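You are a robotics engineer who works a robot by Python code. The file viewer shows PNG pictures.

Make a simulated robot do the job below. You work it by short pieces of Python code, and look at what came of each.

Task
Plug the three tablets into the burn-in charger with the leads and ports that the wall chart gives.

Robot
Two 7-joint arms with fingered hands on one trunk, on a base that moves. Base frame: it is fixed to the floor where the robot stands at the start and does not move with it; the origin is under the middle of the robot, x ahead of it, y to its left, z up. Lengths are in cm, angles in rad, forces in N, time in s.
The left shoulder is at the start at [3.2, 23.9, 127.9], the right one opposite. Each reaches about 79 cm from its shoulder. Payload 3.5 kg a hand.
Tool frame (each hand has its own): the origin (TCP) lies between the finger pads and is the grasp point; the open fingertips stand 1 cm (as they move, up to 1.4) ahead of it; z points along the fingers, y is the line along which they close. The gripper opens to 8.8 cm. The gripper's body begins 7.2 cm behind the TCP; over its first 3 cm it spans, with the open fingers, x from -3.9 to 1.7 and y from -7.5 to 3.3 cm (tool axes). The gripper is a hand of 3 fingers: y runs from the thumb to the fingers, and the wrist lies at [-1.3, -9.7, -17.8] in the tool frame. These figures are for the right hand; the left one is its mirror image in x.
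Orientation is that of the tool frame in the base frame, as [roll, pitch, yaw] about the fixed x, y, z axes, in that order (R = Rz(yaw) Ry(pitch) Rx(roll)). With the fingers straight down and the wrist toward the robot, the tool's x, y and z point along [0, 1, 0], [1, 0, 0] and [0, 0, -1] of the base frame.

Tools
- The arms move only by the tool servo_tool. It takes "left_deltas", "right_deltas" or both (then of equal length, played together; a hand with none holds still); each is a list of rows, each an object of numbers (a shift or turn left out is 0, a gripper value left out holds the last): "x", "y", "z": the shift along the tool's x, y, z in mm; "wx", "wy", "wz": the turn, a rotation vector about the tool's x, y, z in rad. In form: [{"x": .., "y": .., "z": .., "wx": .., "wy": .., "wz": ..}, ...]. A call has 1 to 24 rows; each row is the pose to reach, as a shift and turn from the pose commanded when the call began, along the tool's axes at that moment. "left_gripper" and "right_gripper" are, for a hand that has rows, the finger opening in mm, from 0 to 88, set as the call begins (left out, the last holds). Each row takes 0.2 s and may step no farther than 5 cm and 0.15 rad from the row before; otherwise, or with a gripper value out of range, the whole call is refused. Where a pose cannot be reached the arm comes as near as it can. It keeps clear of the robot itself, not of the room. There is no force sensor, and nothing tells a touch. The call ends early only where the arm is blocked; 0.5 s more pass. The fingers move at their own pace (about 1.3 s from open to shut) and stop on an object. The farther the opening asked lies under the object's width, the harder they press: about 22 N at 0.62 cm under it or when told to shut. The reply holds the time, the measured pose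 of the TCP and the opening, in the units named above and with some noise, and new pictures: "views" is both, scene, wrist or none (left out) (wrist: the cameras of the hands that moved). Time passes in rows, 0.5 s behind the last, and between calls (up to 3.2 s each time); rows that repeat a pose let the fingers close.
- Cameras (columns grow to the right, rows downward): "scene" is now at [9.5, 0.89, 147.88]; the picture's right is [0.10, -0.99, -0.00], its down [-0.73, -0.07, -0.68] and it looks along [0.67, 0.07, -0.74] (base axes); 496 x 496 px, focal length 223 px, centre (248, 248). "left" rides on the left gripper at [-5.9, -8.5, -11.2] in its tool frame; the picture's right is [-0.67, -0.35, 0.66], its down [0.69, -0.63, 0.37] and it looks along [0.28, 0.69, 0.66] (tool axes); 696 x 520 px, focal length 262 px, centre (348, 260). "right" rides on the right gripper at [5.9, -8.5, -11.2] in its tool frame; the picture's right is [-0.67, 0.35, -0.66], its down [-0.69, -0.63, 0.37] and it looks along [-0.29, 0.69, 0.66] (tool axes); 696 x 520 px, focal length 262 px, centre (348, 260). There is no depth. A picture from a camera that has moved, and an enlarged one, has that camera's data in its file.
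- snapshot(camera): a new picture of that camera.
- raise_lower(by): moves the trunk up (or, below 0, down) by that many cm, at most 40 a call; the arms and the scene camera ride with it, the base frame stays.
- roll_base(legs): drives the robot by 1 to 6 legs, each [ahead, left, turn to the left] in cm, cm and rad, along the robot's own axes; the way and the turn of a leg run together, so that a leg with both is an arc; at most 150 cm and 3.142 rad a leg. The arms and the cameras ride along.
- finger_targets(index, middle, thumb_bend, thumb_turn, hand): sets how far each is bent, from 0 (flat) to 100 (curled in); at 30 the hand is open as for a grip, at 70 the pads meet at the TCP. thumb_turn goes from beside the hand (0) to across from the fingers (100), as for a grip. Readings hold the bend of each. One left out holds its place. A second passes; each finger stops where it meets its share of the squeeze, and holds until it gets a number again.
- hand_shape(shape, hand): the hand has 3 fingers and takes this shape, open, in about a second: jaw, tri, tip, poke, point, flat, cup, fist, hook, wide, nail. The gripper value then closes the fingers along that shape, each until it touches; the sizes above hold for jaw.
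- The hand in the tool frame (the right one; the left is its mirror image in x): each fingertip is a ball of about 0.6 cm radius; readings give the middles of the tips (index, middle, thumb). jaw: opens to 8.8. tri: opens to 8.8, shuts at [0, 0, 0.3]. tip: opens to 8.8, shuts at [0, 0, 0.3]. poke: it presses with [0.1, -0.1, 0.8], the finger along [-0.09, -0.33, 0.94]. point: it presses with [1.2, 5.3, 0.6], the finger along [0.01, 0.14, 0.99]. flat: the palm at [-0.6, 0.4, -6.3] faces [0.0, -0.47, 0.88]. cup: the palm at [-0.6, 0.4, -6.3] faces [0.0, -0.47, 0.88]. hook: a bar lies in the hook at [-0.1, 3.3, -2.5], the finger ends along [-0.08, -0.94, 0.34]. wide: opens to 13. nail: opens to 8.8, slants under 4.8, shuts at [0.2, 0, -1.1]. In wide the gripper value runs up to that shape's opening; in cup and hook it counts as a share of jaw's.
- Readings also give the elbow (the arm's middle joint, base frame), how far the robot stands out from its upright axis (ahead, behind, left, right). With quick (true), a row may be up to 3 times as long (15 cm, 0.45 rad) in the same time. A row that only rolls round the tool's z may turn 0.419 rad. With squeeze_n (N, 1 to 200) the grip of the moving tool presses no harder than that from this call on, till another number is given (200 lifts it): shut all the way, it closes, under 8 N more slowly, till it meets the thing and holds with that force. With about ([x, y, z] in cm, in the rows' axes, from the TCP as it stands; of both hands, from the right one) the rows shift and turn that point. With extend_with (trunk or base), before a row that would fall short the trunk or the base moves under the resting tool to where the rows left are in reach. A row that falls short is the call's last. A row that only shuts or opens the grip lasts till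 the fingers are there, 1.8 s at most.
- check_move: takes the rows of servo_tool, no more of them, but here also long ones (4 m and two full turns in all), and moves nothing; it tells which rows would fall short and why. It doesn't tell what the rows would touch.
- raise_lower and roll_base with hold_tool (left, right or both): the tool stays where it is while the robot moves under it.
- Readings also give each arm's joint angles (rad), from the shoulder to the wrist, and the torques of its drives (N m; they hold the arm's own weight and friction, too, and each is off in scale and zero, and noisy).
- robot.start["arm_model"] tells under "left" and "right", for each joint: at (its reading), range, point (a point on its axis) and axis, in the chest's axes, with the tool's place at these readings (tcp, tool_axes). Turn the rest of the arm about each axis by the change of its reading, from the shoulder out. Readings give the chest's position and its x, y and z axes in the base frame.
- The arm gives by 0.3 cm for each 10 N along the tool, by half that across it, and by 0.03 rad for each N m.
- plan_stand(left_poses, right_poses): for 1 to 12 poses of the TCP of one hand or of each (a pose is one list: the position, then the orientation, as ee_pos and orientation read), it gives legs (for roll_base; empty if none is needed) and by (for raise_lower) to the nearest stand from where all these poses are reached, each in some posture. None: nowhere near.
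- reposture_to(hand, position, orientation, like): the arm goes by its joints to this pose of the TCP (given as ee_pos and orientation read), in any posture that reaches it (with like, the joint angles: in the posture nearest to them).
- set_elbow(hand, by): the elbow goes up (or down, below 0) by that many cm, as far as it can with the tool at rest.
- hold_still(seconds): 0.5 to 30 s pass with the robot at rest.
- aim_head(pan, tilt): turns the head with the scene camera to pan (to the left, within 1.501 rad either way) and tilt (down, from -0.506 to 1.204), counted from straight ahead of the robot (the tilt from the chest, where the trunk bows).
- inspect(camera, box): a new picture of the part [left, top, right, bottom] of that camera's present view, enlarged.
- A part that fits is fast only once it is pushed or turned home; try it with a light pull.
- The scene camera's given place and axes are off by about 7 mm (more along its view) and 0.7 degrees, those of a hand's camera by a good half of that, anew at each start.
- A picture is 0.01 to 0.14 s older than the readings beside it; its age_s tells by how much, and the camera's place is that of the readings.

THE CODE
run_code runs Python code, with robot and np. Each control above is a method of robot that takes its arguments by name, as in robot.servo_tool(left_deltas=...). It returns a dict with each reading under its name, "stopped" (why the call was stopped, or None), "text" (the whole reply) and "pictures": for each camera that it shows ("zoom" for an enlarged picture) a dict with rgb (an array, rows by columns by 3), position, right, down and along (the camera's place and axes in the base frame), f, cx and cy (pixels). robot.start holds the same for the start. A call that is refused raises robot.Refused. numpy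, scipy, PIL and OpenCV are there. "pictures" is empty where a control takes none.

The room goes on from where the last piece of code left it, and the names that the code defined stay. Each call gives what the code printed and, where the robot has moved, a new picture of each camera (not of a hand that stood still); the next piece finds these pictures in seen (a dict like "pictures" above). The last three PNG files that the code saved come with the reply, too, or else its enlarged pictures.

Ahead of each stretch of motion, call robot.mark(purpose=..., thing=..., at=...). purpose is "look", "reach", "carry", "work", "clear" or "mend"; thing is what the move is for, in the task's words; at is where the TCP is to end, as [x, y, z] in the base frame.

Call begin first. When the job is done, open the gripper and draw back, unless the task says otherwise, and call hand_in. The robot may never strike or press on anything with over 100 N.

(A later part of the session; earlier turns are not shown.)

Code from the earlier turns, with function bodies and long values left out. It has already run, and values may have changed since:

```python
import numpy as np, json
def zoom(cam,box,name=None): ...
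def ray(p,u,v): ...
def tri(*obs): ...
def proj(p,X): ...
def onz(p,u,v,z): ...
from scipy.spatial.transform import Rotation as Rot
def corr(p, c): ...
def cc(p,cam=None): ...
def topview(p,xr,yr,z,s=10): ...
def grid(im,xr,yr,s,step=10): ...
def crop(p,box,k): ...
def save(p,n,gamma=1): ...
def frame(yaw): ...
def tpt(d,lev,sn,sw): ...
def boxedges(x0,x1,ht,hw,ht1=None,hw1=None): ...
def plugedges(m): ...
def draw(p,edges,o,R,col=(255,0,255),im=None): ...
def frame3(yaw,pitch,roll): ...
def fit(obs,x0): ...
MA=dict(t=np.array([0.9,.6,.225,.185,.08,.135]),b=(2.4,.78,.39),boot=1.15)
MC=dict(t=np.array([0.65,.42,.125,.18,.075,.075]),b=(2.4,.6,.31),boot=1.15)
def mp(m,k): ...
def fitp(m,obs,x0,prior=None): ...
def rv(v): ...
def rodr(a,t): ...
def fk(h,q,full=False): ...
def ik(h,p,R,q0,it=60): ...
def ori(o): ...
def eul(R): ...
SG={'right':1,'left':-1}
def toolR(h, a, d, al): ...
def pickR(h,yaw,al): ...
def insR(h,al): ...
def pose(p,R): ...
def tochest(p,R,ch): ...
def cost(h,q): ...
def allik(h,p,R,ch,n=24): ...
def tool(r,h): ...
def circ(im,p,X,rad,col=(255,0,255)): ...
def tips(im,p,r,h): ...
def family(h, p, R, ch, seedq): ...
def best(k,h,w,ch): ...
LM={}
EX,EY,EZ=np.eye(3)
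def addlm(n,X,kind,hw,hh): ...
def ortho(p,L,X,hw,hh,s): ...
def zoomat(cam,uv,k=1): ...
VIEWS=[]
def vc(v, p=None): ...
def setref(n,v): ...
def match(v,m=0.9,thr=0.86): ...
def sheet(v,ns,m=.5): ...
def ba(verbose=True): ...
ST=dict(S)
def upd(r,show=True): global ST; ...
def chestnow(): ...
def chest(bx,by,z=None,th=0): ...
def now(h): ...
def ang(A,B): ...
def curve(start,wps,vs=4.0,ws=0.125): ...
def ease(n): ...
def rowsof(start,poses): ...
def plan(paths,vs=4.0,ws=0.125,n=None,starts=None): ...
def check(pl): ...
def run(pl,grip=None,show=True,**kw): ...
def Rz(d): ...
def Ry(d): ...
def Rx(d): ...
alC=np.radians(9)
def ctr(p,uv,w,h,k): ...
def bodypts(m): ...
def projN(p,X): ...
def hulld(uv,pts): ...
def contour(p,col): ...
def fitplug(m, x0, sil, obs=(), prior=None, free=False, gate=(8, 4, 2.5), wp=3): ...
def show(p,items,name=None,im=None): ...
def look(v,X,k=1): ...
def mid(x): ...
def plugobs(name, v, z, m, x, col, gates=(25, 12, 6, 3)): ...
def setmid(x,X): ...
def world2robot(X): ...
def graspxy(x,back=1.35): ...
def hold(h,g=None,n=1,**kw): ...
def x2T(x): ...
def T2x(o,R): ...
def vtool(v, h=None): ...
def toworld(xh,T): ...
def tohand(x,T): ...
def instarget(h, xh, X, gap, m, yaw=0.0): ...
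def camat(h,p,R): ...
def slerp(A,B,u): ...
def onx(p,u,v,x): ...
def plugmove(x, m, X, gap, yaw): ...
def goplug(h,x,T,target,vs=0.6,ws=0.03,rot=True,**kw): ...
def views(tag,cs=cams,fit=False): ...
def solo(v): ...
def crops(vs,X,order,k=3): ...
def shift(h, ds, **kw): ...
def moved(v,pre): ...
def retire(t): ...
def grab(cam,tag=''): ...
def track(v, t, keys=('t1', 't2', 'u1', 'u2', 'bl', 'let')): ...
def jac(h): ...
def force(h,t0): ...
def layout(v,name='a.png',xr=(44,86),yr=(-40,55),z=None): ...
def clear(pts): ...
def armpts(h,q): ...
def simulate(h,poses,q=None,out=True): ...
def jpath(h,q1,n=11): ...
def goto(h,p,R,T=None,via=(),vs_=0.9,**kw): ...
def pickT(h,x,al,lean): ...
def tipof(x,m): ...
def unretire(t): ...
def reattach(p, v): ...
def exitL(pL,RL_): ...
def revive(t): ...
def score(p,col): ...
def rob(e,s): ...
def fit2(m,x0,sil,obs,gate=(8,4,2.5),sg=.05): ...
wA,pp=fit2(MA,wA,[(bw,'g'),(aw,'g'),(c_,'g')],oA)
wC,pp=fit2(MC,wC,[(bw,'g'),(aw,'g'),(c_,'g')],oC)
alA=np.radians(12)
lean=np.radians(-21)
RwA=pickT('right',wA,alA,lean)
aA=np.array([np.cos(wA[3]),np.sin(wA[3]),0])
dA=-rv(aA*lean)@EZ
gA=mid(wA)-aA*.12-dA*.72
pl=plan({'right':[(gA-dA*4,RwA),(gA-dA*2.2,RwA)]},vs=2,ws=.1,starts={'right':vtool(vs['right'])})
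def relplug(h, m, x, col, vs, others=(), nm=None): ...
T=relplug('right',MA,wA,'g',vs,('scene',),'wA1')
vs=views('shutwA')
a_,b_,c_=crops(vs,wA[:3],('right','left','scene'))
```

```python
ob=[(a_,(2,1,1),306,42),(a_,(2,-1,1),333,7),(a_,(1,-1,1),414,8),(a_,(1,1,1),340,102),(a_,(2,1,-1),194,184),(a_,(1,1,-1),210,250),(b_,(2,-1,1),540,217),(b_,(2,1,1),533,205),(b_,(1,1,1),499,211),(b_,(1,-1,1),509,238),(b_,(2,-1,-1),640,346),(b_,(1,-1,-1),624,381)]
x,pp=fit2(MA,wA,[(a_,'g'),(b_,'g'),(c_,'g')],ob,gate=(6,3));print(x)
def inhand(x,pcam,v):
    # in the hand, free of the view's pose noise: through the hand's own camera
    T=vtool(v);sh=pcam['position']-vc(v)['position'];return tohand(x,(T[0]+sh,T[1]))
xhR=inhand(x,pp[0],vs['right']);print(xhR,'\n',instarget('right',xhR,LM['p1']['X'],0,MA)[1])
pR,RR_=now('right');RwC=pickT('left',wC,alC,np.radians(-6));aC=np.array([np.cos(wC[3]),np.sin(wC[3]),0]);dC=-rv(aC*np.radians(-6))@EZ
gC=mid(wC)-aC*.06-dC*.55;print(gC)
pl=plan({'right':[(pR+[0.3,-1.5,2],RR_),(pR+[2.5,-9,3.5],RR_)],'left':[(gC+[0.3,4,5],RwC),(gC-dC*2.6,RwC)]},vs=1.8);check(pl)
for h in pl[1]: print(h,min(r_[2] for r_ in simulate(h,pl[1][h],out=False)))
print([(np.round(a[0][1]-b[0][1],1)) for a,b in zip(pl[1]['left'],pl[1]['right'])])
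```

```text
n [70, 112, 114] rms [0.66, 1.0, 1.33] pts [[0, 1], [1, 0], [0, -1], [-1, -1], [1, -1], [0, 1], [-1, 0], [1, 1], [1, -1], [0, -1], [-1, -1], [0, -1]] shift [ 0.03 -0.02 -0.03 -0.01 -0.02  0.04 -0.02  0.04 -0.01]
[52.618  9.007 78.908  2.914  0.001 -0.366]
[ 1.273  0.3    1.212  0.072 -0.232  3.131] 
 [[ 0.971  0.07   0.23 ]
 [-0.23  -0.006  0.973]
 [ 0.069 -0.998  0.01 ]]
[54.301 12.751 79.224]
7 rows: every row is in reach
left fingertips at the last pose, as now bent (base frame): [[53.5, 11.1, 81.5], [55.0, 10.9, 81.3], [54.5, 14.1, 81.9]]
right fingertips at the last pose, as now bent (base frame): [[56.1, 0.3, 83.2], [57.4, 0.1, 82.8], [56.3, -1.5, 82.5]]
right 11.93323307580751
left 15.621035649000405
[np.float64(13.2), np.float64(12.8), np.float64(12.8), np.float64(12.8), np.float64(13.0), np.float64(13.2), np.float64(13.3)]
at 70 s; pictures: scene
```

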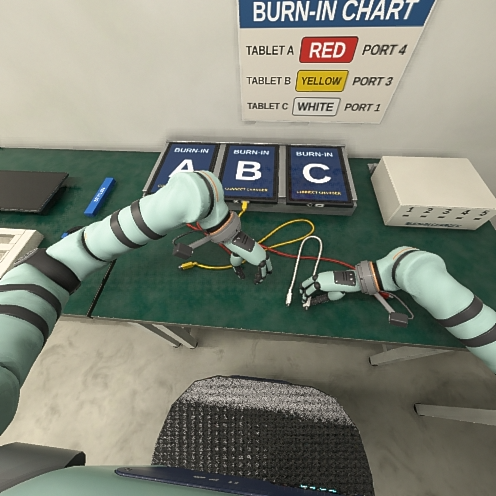

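```python
robot.mark(purpose='reach',thing='white lead, small plug (right hand lifts the big plug aside)',at=list(map(float,gC)))
r=run(pl);print(ST['right_fingertips'],ST['left_fingertips'])
vs=views('hovwC')
a_,b_,c_=crops(vs,mid(wC),('left','right','scene'),k=2)
save(np.hstack([show(p,[(MC,wC)]) for p in (a_,b_)]),'a.png');_=show(c_,[(MC,wC)],'b.png')
```

```text
t 72.4 stopped None
left [54.17, 12.42, 81.83] [-3.039, 0.154, -0.129] gap 1.68 q [1.105, 0.435, -0.932, 1.822, 1.822, -1.655, 0.223] elb [51.22, 46.43, 93.69]
right [56.53, -0.69, 83.05] [2.765, -0.192, 3.072] gap 0.11 q [0.415, 1.016, -0.3, 1.951, 2.34, -1.391, -0.52] elb [33.94, -30.95, 93.45]
[[0.41, 0.67, 0.29], [-0.95, 0.61, 0.35], [0.03, -0.8, 0.18]] [[-0.54, 1.54, 0.37], [0.99, 1.52, 0.5], [-0.01, -1.6, 0.27]]
matches {'scene': 30, 'left': 6, 'right': 0}
at 73 s; pictures: scene, right, left, a.png, b.png
```

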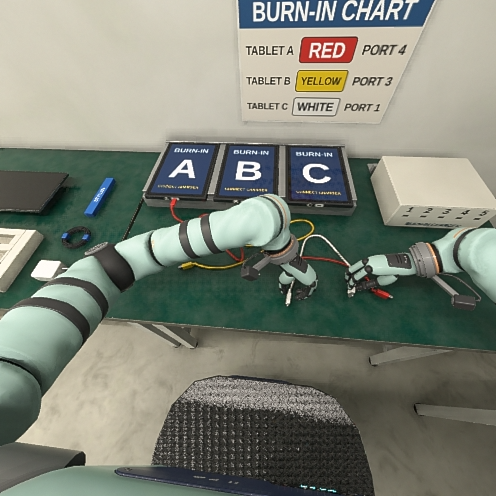

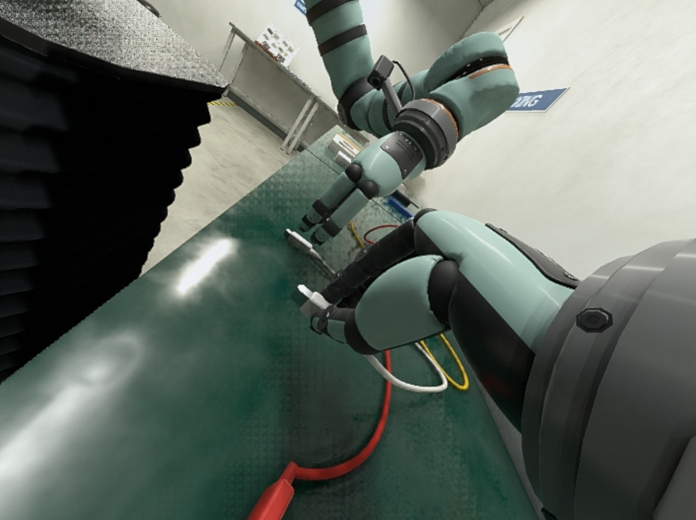

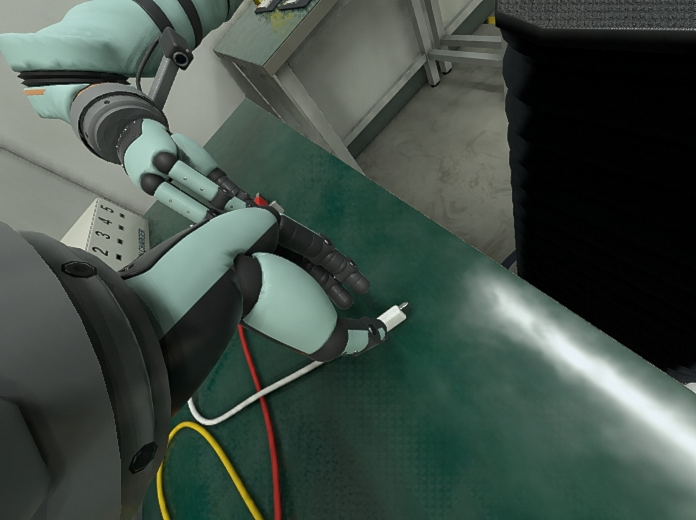

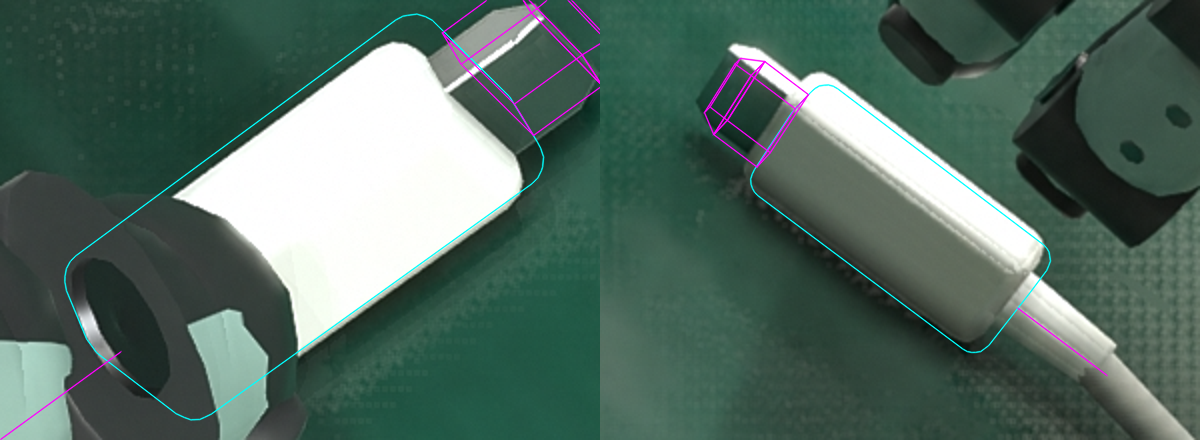

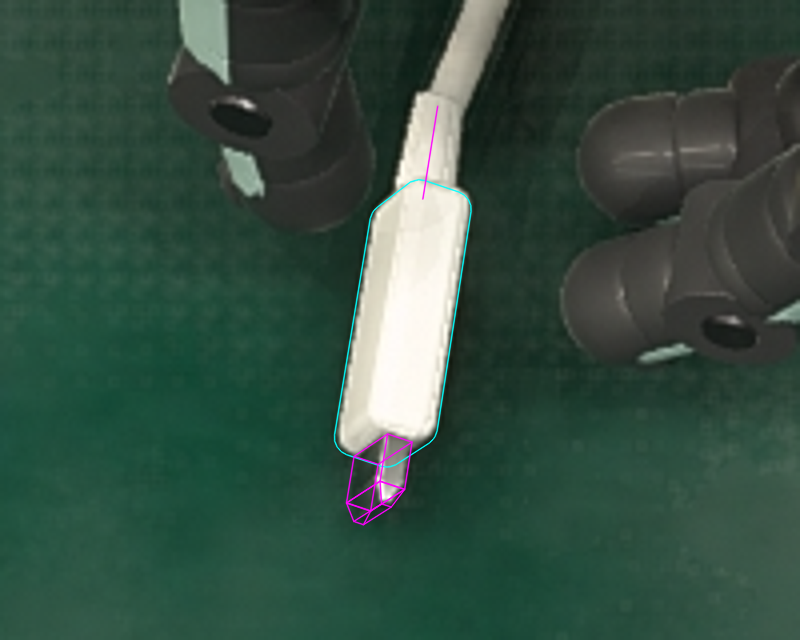

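```python
ob=[(a_,(1,1,1),497,14),(a_,(2,-1,1),545,18),(a_,(1,-1,1),515,42),(a_,(0,-1,1),446,90),(b_,(2,1,1),128,48),(b_,(2,1,-1),96,100),(c_,(2,-1,1),386,503)]
x,pp=fit2(MC,wC,[(a_,'g'),(b_,'g'),(c_,'g')],ob,gate=(8,4,2.5),sg=.08);print(x,mid(x))
wC=x;T=vtool(vs['left']);T=(T[0]+pp[0]['position']-a_['position'],T[1]);print(T[0])
aC=np.array([np.cos(wC[3]),np.sin(wC[3]),0]);RwC=pickT('left',wC,alC,np.radians(-6));dC=-rv(aC*np.radians(-6))@EZ
gC=mid(wC)-aC*.08-dC*.54;gC[2]=max(gC[2],79.2);print(gC)
r=goto('left',gC,RwC,T,via=[(gC-dC*1.4,RwC)],vs_=.8);print(ST['left_fingertips'])
vs=views('downwC',('left','scene'));T=relplug('left',MC,wC,'w',vs,('scene',),'wC1');print(T[0],gC)
```

```text
n [226, 105, 123] rms [0.71, 0.55, 0.62] pts [[-1, -3], [-1, 0], [1, 0], [0, 1], [0, 1], [0, 0], [-2, -1]] shift [-0.14 -0.02  0.03  0.14  0.   -0.03  0.01  0.02 -0.  ]
[52.983 13.018 78.714  2.993  0.006 -0.218] [54.268 12.826 78.722]
[53.957 12.355 81.855]
[54.339 12.758 79.259]
t 73.8 stopped None
left [54.66, 12.87, 79.27] [-3.031, 0.158, -0.128] gap 1.68 q [1.047, 0.414, -0.929, 1.778, 1.777, -1.655, 0.164] elb [49.91, 46.37, 92.23]
right [56.54, -0.68, 83.04] [2.765, -0.192, 3.072] gap 0.11 q [0.415, 1.014, -0.302, 1.951, 2.339, -1.391, -0.52] elb [33.94, -30.95, 93.45]
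[[-0.54, 1.54, 0.37], [0.99, 1.52, 0.5], [-0.01, -1.6, 0.27]]
matches {'left': 8, 'scene': 31}
(array([-3.3,  1.1]), 453, np.float64(0.74))
plug front in hand [-1.505  0.158  0.739] mid [-0.223  0.161  0.524]
[54.584 12.887 79.219] [54.339 12.758 79.259]
at 74 s; pictures: scene, left, a.png
```

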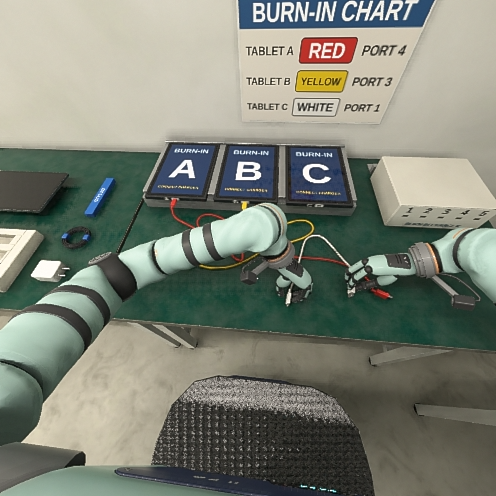

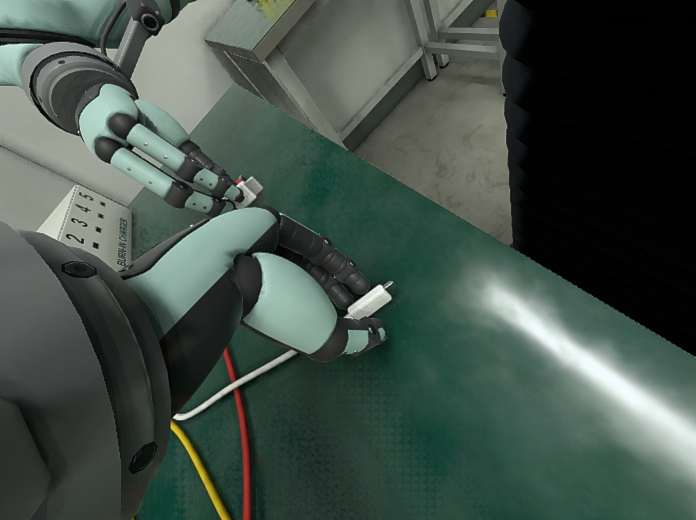

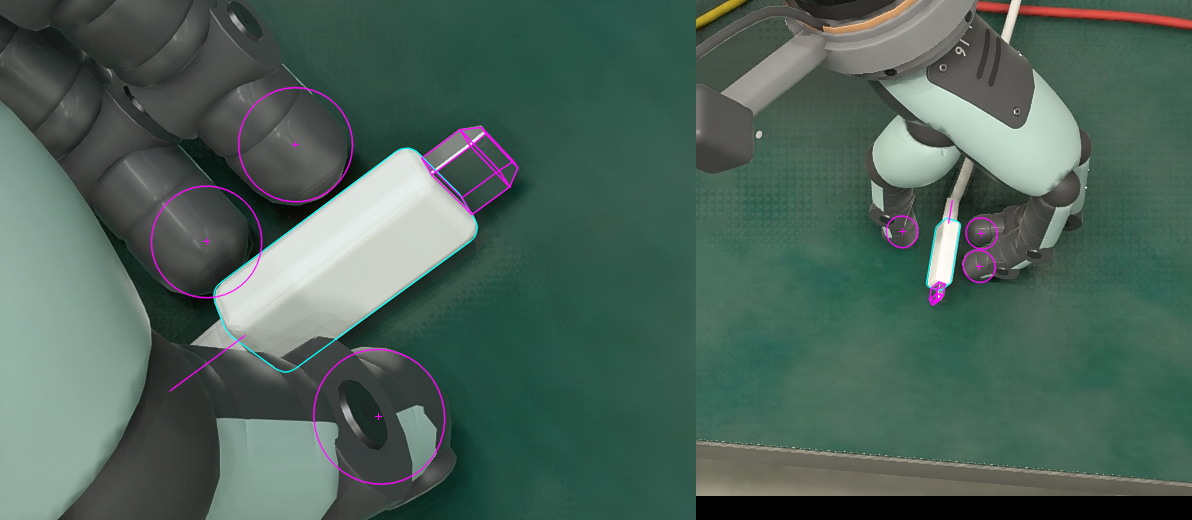

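```python
r=shift('left',[[-.25,-.13,0.0]],show=False) if False else shift('left',[[-.25,-.13,0.0]])
r=hold('left',0);print(ST['left_fingertips'])
vs=views('shutwC')
a_,c_=crops(vs,wC[:3]+[.4,0,0],('left','scene'));b_=crops(vs,wC[:3]+[.8,0,0],('right',))[0]
for p,n in zip((a_,b_,c_),'abc'): save(p,n+'.png')
```

```text
t 74.5 stopped None
left [54.35, 12.75, 79.17] [-3.032, 0.158, -0.126] gap 1.75 q [1.045, 0.412, -0.932, 1.784, 1.772, -1.653, 0.169] elb [50.02, 46.6, 92.27]
right [56.54, -0.67, 83.05] [2.765, -0.192, 3.072] gap 0.11 q [0.415, 1.014, -0.302, 1.951, 2.339, -1.391, -0.52] elb [33.94, -30.95, 93.45]
t 75.6 stopped None
left [54.34, 12.76, 79.17] [-3.03, 0.16, -0.129] gap 0.02 q [1.045, 0.412, -0.932, 1.784, 1.772, -1.653, 0.169] elb [50.02, 46.6, 92.27]
right [56.53, -0.67, 83.05] [2.765, -0.192, 3.072] gap 0.07 q [0.415, 1.014, -0.302, 1.951, 2.339, -1.391, -0.52] elb [33.94, -30.95, 93.45]
[[-0.53, 0.5, 0.41], [0.85, 0.59, 0.28], [0.01, -0.83, 0.31]]
matches {'scene': 31, 'left': 8, 'right': 0}
at 76 s; pictures: scene, left, a.png, b.png, c.png
```

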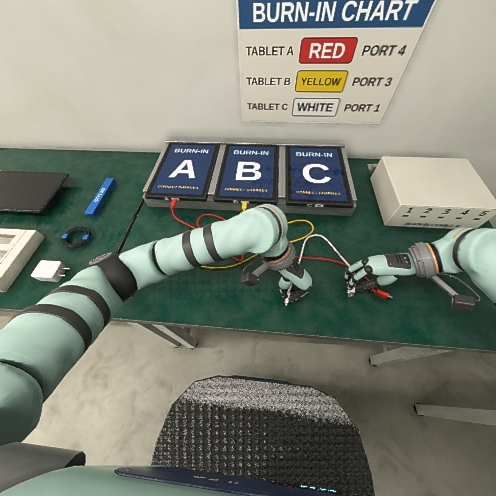

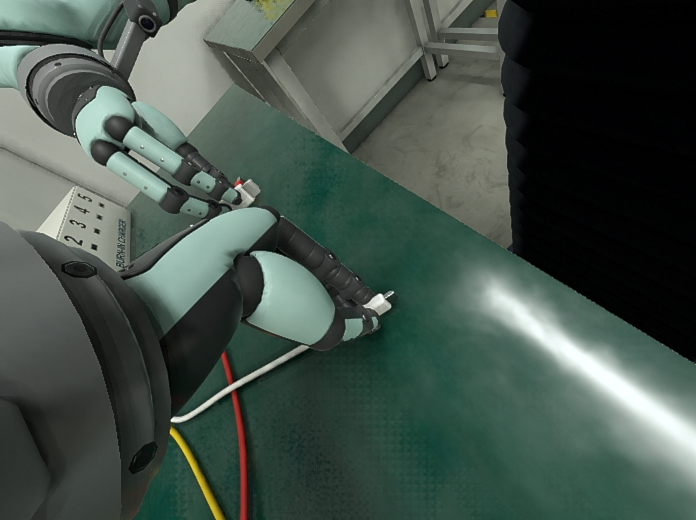

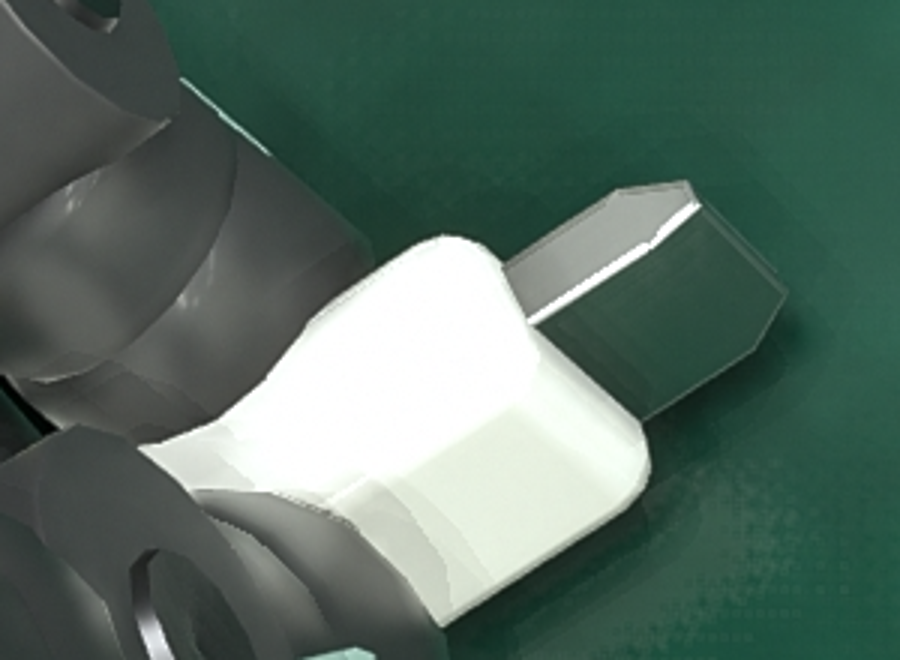

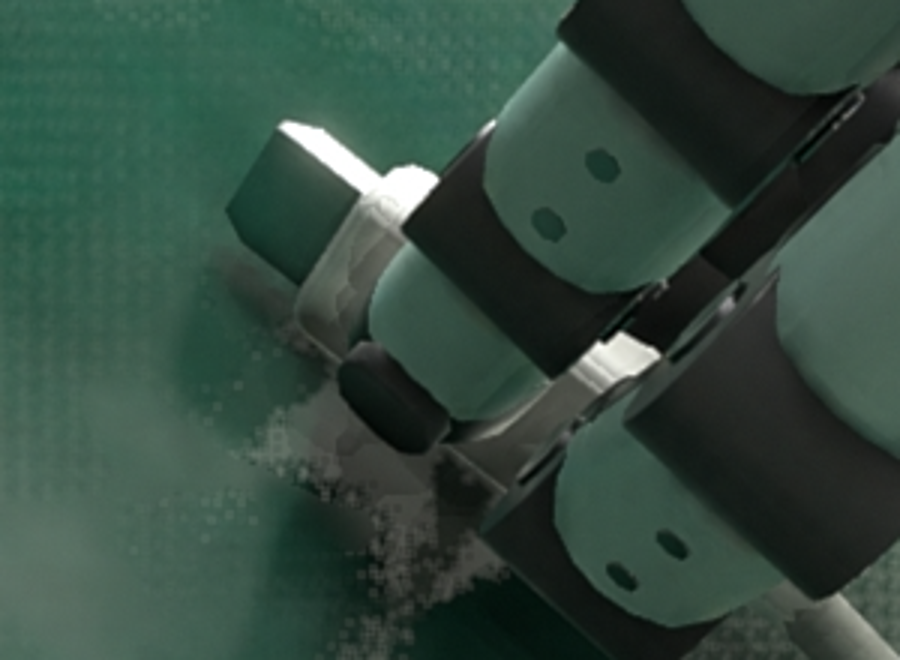

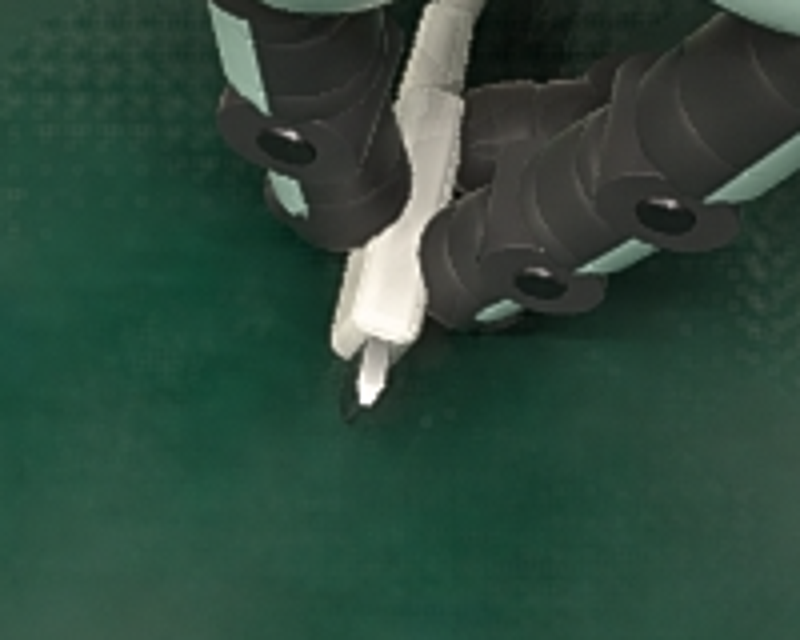

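```python
ob=[(a_,(2,-1,1),700,204),(a_,(2,1,1),688,181),(a_,(1,1,1),617,190),(a_,(1,-1,1),648,249),(a_,(2,-1,-1),786,292),(a_,(1,-1,-1),756,348),(b_,(2,1,1),280,127),(b_,(2,1,-1),226,209),(b_,(1,1,-1),243,244)]
x,pp=fit2(MC,wC,[(a_,'w'),(b_,'g'),(c_,'g')],ob,gate=(6,3),sg=.08);xhL=inhand(x,pp[0],vs['left']);print(x,xhL)
XC=LM['Cport']['X']+[0,.055,0]
p1,R1=instarget('left',xhL,XC,1.3,MC,0.007);print(p1,'\n',R1)
p2,R2=instarget('right',xhR,LM['p1']['X'],1.3,MA,0.013);print(p2)
pL,RL_=now('left');pR,RR_=now('right')
def halfturn(h,A,B):
    # the middle of the near half-turn from A to B on the side where the tip swings inward
    w=Rot.from_matrix(A.T@B).as_rotvec();n=np.linalg.norm(w);best=None
    for ww in (w,w/n*(n-2*np.pi)):
        M=A@rv(ww/2)
        if (SG[h]*M[:,0])[1]*SG[h]>0: best=ww
    print(h,np.linalg.norm(best));return lambda u:A@rv(best*u)
fL=halfturn('left',RL_,R1);fR=halfturn('right',RR_,R2)
pl=plan({'left':[(pL+[1,0,5],fL(.05)),([59,11.5,91],fL(.3)),([64,10,93],fL(.6)),([70,7,88.5],fL(.92)),(p1+[-2,0,1.2],R1),(p1,R1)],
         'right':[(pR+[0.5,-1,3],fR(.05)),([58,-5,91],fR(.3)),([61,-8,93],fR(.6)),([63,-11,89],fR(.92)),([63.5,-12,86.5],R2)]},ws=.13)
print(len(pl[1]['left']))
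for h in pl[1]: print(h);_=simulate(h,pl[1][h])
for (a,A),(b,B) in list(zip(pl[1]['left'],pl[1]['right']))[::3]:
    print(a.round(0),b.round(0),'boots %.0f'%np.linalg.norm(a+A@[2.3,0,0]-b-B@[-2.3,0,0]),'cams %.0f'%np.linalg.norm(camat('left',a,A)['position']-camat('right',b,B)['position']),(-A[:,0]).round(1),B[:,0].round(1))
n=len(pl[1]['left'])//2+1;check((pl[0],{h:pl[1][h][:n] for h in pl[1]}))
```

```text
n [109, 30, 93] rms [0.74, 1.27, 1.12] pts [[0, 1], [-1, 1], [0, -1], [1, 0], [-1, 0], [0, 0], [0, 0], [0, 0], [-1, -1]] shift [-0.07 -0.01  0.01  0.1  -0.    0.01 -0.03  0.01 -0.01]
[53.067 13.328 78.711  2.935  0.009 -0.103] [-1.144 -0.38   0.749 -3.084 -0.175  3.139]
[76.974  5.561 82.333] 
 [[-0.982 -0.057  0.181]
 [-0.181 -0.008 -0.983]
 [ 0.057 -0.998 -0.002]]
[ 74.536 -18.02   82.885]
left 3.304564765559583
right 3.0091556516928324
26
left
  [ 1.09  0.43 -0.91  1.78  1.84 -1.67  0.23] [51. 46. 93.] clear 15.1 err 0.000
  [ 1.22  0.48 -0.87  1.68  2.08 -1.66  0.54] [53. 47. 97.] clear 19.2 err 0.000
  [ 1.26  0.51 -0.86  1.58  2.2  -1.59  0.8 ] [54. 47. 99.] clear 20.7 err 0.000
  [ 1.26  0.54 -0.86  1.52  2.25 -1.49  1.06] [54. 48. 99.] clear 21.0 err 0.000
  [ 1.25  0.58 -0.88  1.51  2.26 -1.35  1.35] [53. 49. 99.] clear 21.0 err 0.000
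  [ 1.24  0.62 -0.93  1.53  2.22 -1.18  1.67] [53. 50. 99.] clear 21.1 err 0.000
  [ 1.24  0.65 -1.01  1.58  2.1  -0.97  2.05] [53. 51. 99.] clear 20.8 err 0.000
  [ 1.28  0.63 -1.14  1.56  1.96 -0.78  2.48] [ 53.  50. 100.] clear 19.8 err 0.000
  [ 1.3   0.44 -1.18  1.19  2.   -0.75  2.6 ] [54. 45. 98.] clear 14.8 err 0.000
  [ 1.29  0.4  -1.14  1.09  2.05 -0.79  2.52] [54. 43. 98.] clear 14.1 err 0.000
right
  [ 0.44  1.04 -0.3   1.94  2.38 -1.39 -0.46] [ 35. -31.  94.] clear 16.4 err 0.000
  [ 0.47  1.16 -0.3   1.91  2.53 -1.34 -0.2 ] [ 35. -33.  98.] clear 19.7 err 0.000
  [ 0.46  1.27 -0.32  1.88  2.64 -1.27  0.05] [ 34. -34. 100.] clear 21.7 err 0.000
  [ 0.45  1.35 -0.36  1.85  2.73 -1.2   0.28] [ 33. -35. 103.] clear 22.3 err 0.000
  [ 0.47  1.43 -0.43  1.82  2.8  -1.14  0.54] [ 33. -35. 105.] clear 22.4 err 0.000
  [ 0.48  1.5  -0.48  1.81  2.84 -1.08  0.82] [ 33. -36. 107.] clear 22.3 err 0.000
  [ 0.46  1.54 -0.52  1.81  2.84 -1.02  1.12] [ 32. -36. 107.] clear 21.5 err 0.000
  [ 0.48  1.57 -0.62  1.81  2.84 -0.97  1.41] [ 32. -36. 108.] clear 20.1 err 0.000
  [ 0.53  1.57 -0.74  1.78  2.83 -0.94  1.68] [ 33. -36. 108.] clear 18.2 err 0.000
  [ 0.54  1.57 -0.76  1.77  2.82 -0.94  1.71] [ 33. -36. 108.] clear 17.8 err 0.000
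[55. 13. 81.] [57. -1. 84.] boots 14 cams 33 [-1.   0.1  0.2] [-1.   0.1  0.2]
[57. 13. 88.] [57. -3. 88.] boots 17 cams 33 [-0.9 -0.2  0.4] [-0.8  0.3  0.5]
[58. 12. 91.] [58. -5. 91.] boots 18 cams 33 [-0.6 -0.4  0.6] [-0.6  0.4  0.7]
[60. 11. 92.] [59. -6. 92.] boots 19 cams 34 [-0.3 -0.6  0.8] [-0.2  0.5  0.9]
[63. 10. 93.] [60. -7. 93.] boots 20 cams 35 [ 0.2 -0.6  0.8] [0.1 0.4 0.9]
[65. 10. 93.] [61. -8. 93.] boots 20 cams 37 [ 0.5 -0.5  0.6] [0.5 0.3 0.8]
[67.  9. 92.] [62. -9. 92.] boots 20 cams 39 [ 0.8 -0.3  0.4] [0.8 0.2 0.6]
[69.  7. 89.] [ 63. -11.  90.] boots 19 cams 41 [ 1.  -0.1  0.2] [ 0.9 -0.   0.4]
[76.  6. 83.] [ 63. -12.  87.] boots 21 cams 44 [ 1.   0.2 -0.1] [ 1.  -0.2  0.1]
14 rows: every row is in reach
left fingertips at the last pose, as now bent (base frame): [[63.4, 9.6, 93.1], [63.2, 10.4, 92.1], [62.6, 10.5, 93.7]]
right fingertips at the last pose, as now bent (base frame): [[61.1, -6.9, 93.0], [60.5, -7.5, 91.7], [59.7, -7.6, 93.3]]
at 76 s; pictures: scene
```

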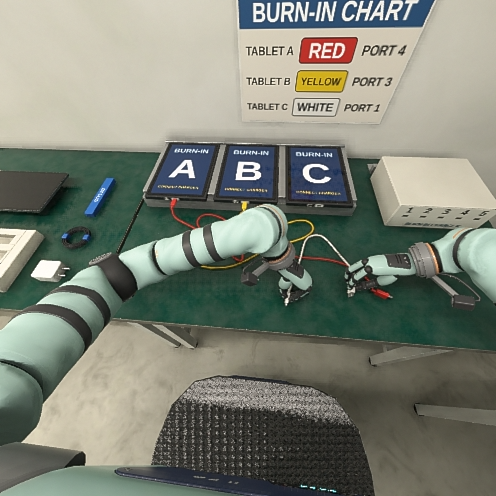

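```python
robot.mark(purpose='carry',thing='white lead to tablet C and port 1',at=list(map(float,p1)))
st,ps=pl;n=13
r=run((st,{h:ps[h][:n] for h in ps}))
pl2=({h:ps[h][n-1] for h in ps},{h:ps[h][n:] for h in ps});check(pl2)
for h in ps: print(h,min(r_[2] for r_ in simulate(h,pl2[1][h],out=False)))
vs=views('flip');save(zoomat('scene',(335,230),2),'a.png')
```

```text
t 79.4 stopped None
left [62.52, 10.53, 93.07] [-2.075, 0.858, 1.798] gap 0.02 q [1.26, 0.595, -0.892, 1.531, 2.26, -1.333, 1.358] elb [53.46, 49.61, 99.61]
right [60.01, -7.11, 92.86] [-2.365, -1.098, 1.26] gap 0.05 q [0.365, 1.302, -0.201, 1.827, 2.667, -1.267, 0.721] elb [32.1, -35.0, 100.89]
13 rows: every row is in reach
left fingertips at the last pose, as now bent (base frame): [[77.6, 5.3, 82.3], [76.3, 5.1, 82.1], [77.1, 5.4, 83.5]]
right fingertips at the last pose, as now bent (base frame): [[64.0, -11.9, 85.9], [62.5, -11.4, 85.8], [63.4, -11.8, 87.4]]
left 14.067976142391174
right 17.837353723177742
matches {'scene': 20, 'left': 15, 'right': 17}
at 79 s; pictures: scene, right, left, a.png
```

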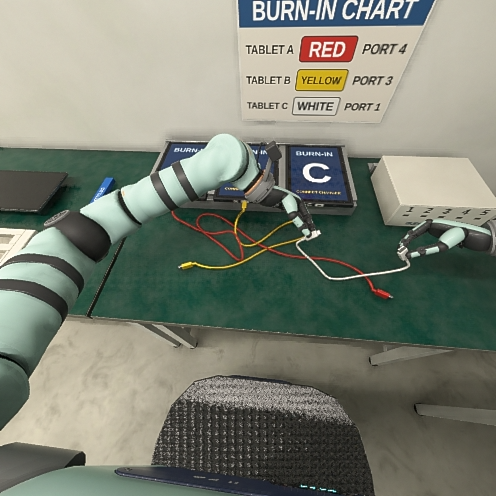

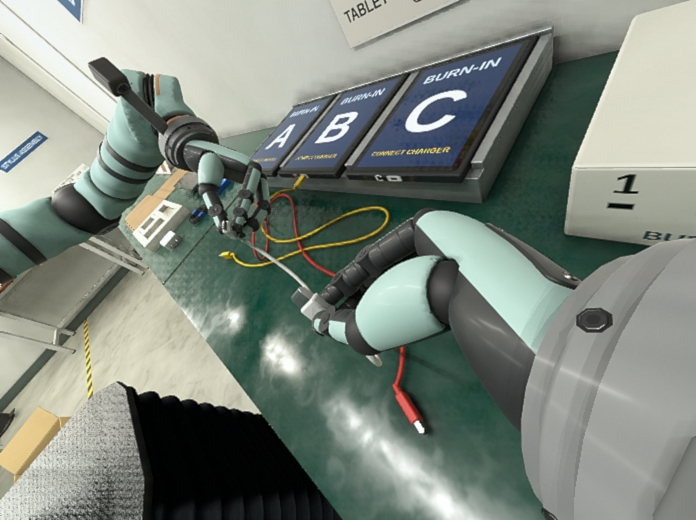

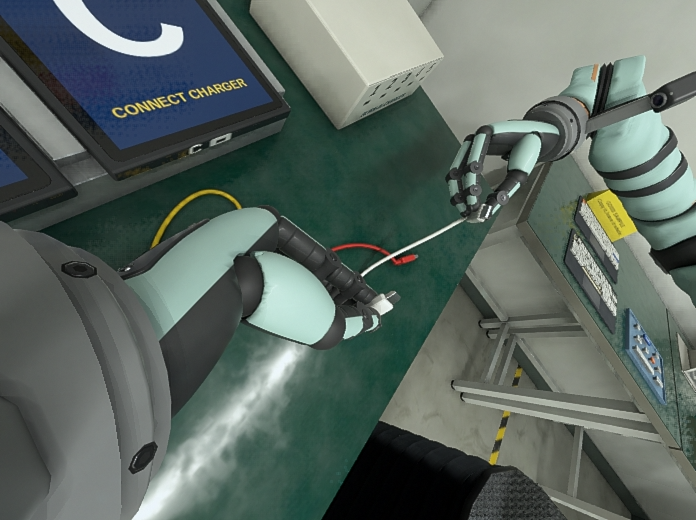

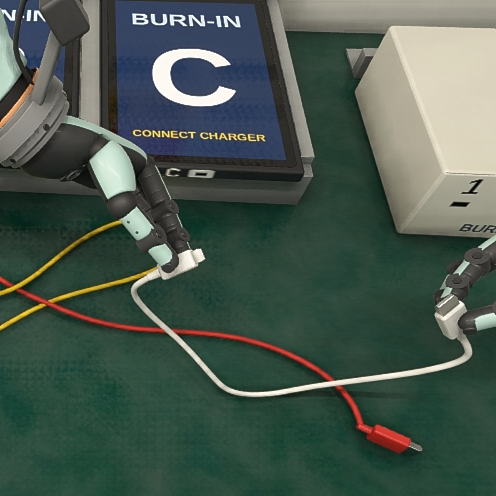

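```python
pL,RL_=now('left');pR,RR_=now('right')
pl=plan({'left':[([66,9.5,92.5],slerp(RL_,R1,.4)),([71,7,88],slerp(RL_,R1,.88)),(p1+[-2,0,1.2],R1),(p1,R1)],
         'right':[([62.5,-9.5,92.5],slerp(RR_,R2,.4)),([65,-12.5,89.5],slerp(RR_,R2,.88)),([66,-13.5,86.5],R2)]},ws=.125,vs=3)
check(pl)
r=run(pl)
vs=views('preC')
x0=toworld(xhL,vtool(vs['left']));print(x0)
a_,b_,c_=crops(vs,x0[:3]+[.6,0,0],('left','right','scene'))
for p,n in zip((a_,b_,c_),'abc'): save(p,n+'.png')
```

```text
15 rows: every row is in reach
left fingertips at the last pose, as now bent (base frame): [[77.5, 5.2, 81.9], [76.2, 5.1, 81.7], [77.0, 5.3, 83.1]]
right fingertips at the last pose, as now bent (base frame): [[66.6, -13.3, 85.8], [65.1, -12.9, 85.7], [65.9, -13.3, 87.2]]
t 83.0 stopped None
left [76.85, 5.57, 82.18] [-1.57, -0.063, -2.96] gap 0.02 q [1.295, 0.405, -1.162, 1.1, 2.059, -0.773, 2.524] elb [53.48, 44.03, 98.08]
right [65.94, -13.67, 86.48] [-1.564, -0.073, -0.217] gap 0.09 q [0.4, 1.37, -0.415, 1.634, 2.63, -1.196, 1.957] elb [32.1, -34.99, 102.73]
matches {'scene': 25, 'left': 3, 'right': 8}
[78.103  5.063 82.518  0.006  0.005 -1.575]
at 83 s; pictures: scene, right, left, a.png, b.png, c.png
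```

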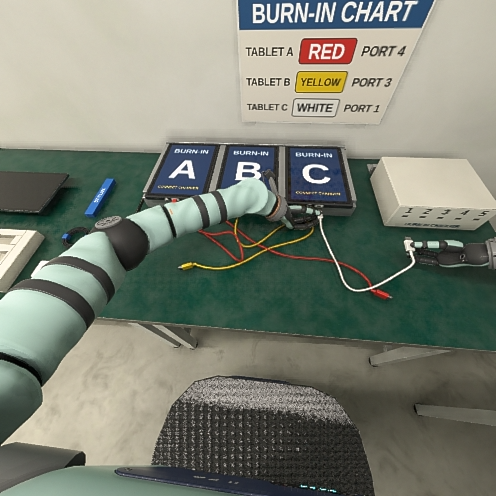

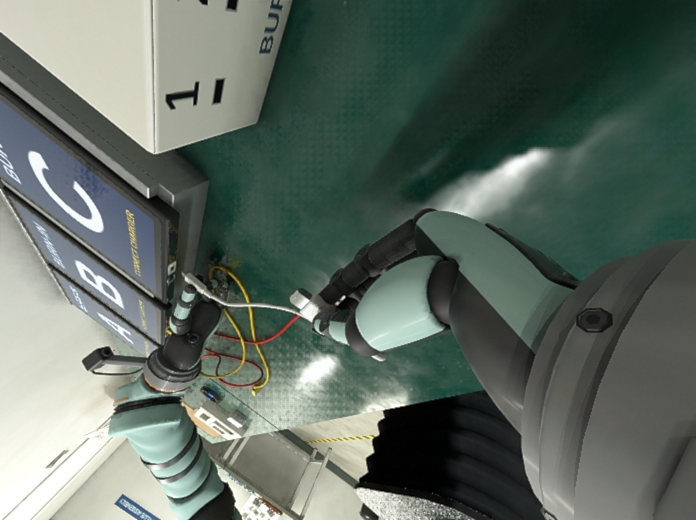

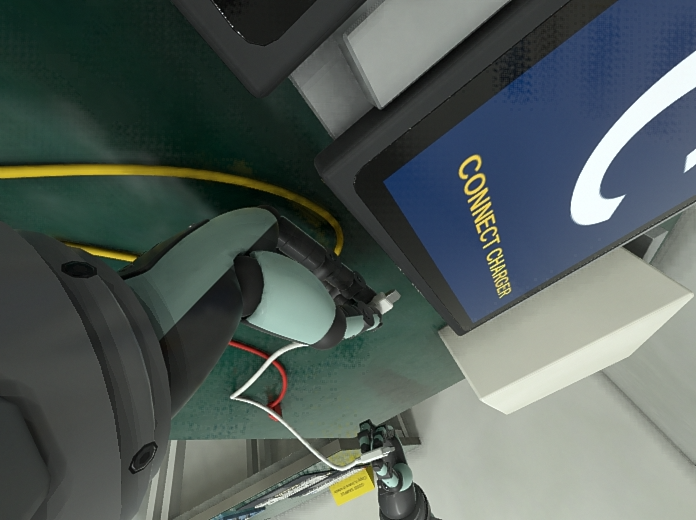

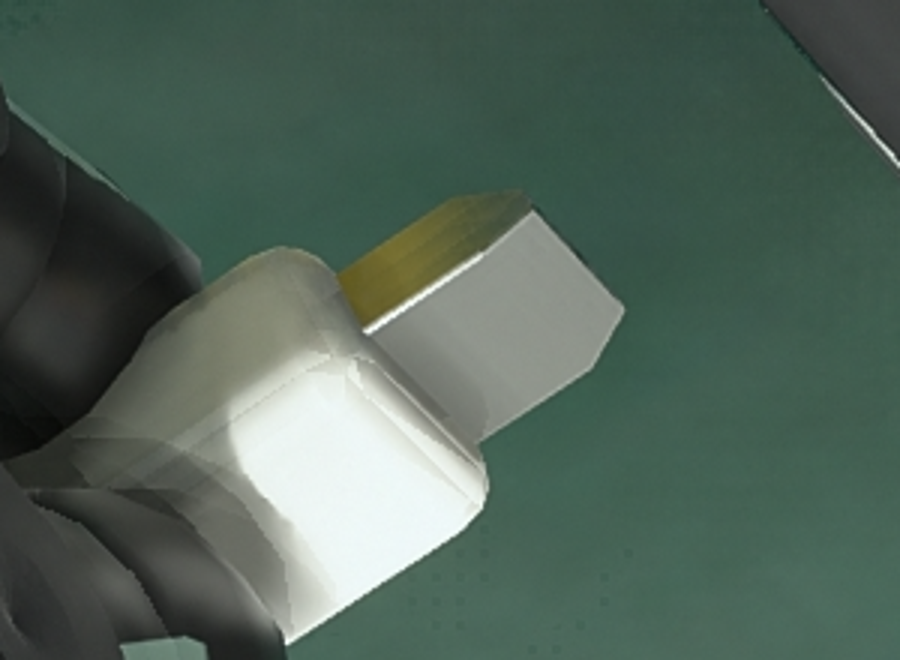

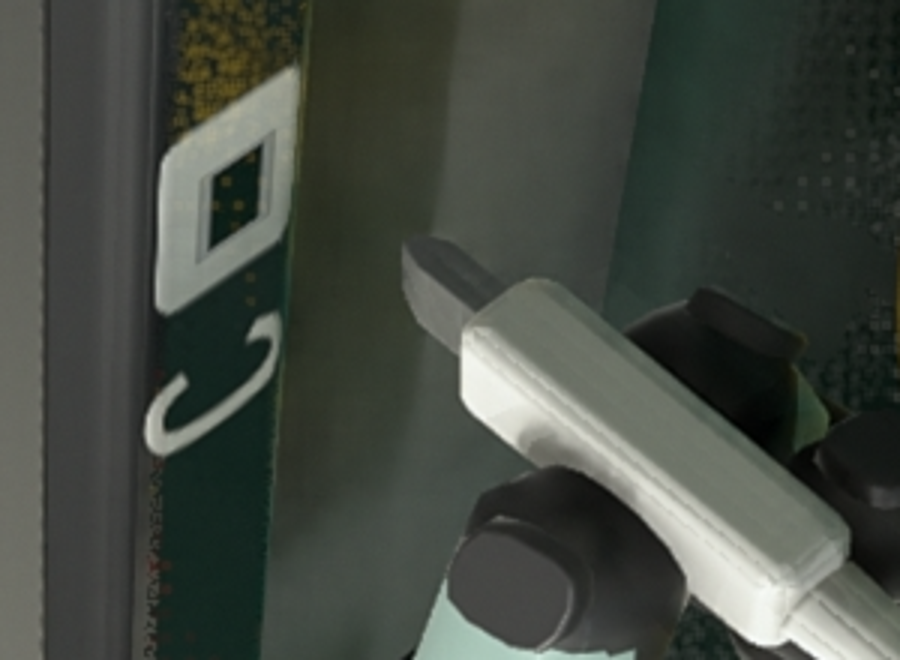

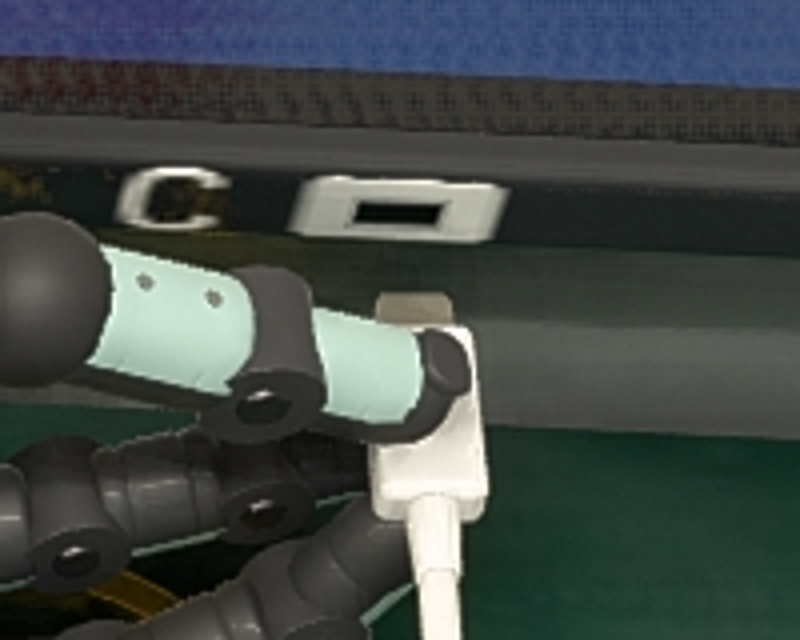

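```python
ob=[(a_,(2,-1,1),533,211),(a_,(2,-1,-1),625,309),(a_,(1,-1,-1),594,366),(a_,(1,-1,1),482,253),(a_,(2,1,1),522,189),(a_,(1,1,1),452,199),(b_,(2,-1,-1),403,248),(b_,(2,1,-1),414,237),(b_,(1,1,-1),445,243),(b_,(2,-1,1),402,283),(b_,(1,-1,1),418,321),(c_,(2,-1,1),381,293),(c_,(2,-1,-1),445,294)]
x,pp=fit2(MC,x0,[(a_,'g'),(b_,'g'),(c_,'w')],ob,gate=(6,3));print(x,'tip',tipof(x,MC))
XS,e=tri((pp[1],235.3,197.3),(pp[2],397.5,214));print(XS,e,XC)
xhL=inhand(x,pp[0],vs['left']);print(xhL)
print({n:LM[n]['X'].round(2).tolist() for n in LM if n[0] in 'C'})
save(np.hstack([show(pp[1],[(MC,x)])[:640],show(pp[2],[(MC,x)])]),'a.png')
robot.mark(purpose='work',thing='white lead, small plug into tablet C',at=[79,5.6,82.4])
r=goplug('left',x,vtool(vs['left']),plugmove(x,MC,XS,0.2,0.007));t0=np.array(ST['left_joint torques'])
xe=T2x(*plugmove(x,MC,XS,0.2,0.007))
vs=views('atC')
a_,b_,c_=crops(vs,xe[:3]+[.3,0,0],('left','right','scene'))
save(a_,'b.png');save(np.hstack([b_['rgb'][:640],c_['rgb']]),'c.png')
```

```text
n [77, 85, 105] rms [0.7, 1.64, 1.13] pts [[0, 0], [-1, 1], [0, 1], [1, -1], [-1, 0], [0, -1], [-1, -1], [0, 0], [1, 0], [0, 3], [-1, 0], [0, 1], [0, 0]] shift [ 0.01  0.01  0.01 -0.   -0.01 -0.01 -0.01  0.01 -0.01]
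[78.499  4.89  82.429 -0.008  0.036 -1.67 ] tip [79.149  4.885 82.406]
[80.179  5.047 82.685] [0.0, 0.0] [80.204  5.048 82.645]
[-1.496 -0.299  0.994 -3.115 -0.189  3.05 ]
{'Cport': [80.2, 4.99, 82.64], 'Clet': [80.19, 7.31, 82.71], 'Cbl': [81.64, 12.62, 83.39], 'Cbr': [81.79, -2.53, 83.37], 'Ct1': [84.62, 8.41, 83.42], 'Ct2': [84.68, 1.76, 83.42], 'Cu1': [101.88, 7.9, 83.42], 'Cu2': [101.93, 2.45, 83.42]}
tcp shift [0.828 0.151 0.266] turn [ 0.099 -0.036  0.013]
t 84.5 stopped None
left [77.94, 5.78, 82.52] [-1.657, -0.009, -2.943] gap 0.02 q [1.368, 0.41, -1.234, 1.096, 1.986, -0.777, 2.63] elb [54.49, 43.41, 99.97]
right [65.96, -13.68, 86.5] [-1.557, -0.066, -0.213] gap 0.1 q [0.4, 1.367, -0.414, 1.627, 2.641, -1.203, 1.953] elb [32.47, -35.02, 102.59]
matches {'scene': 21, 'left': 4, 'right': 8}
at 85 s; pictures: scene, right, left, a.png, b.png, c.png
```

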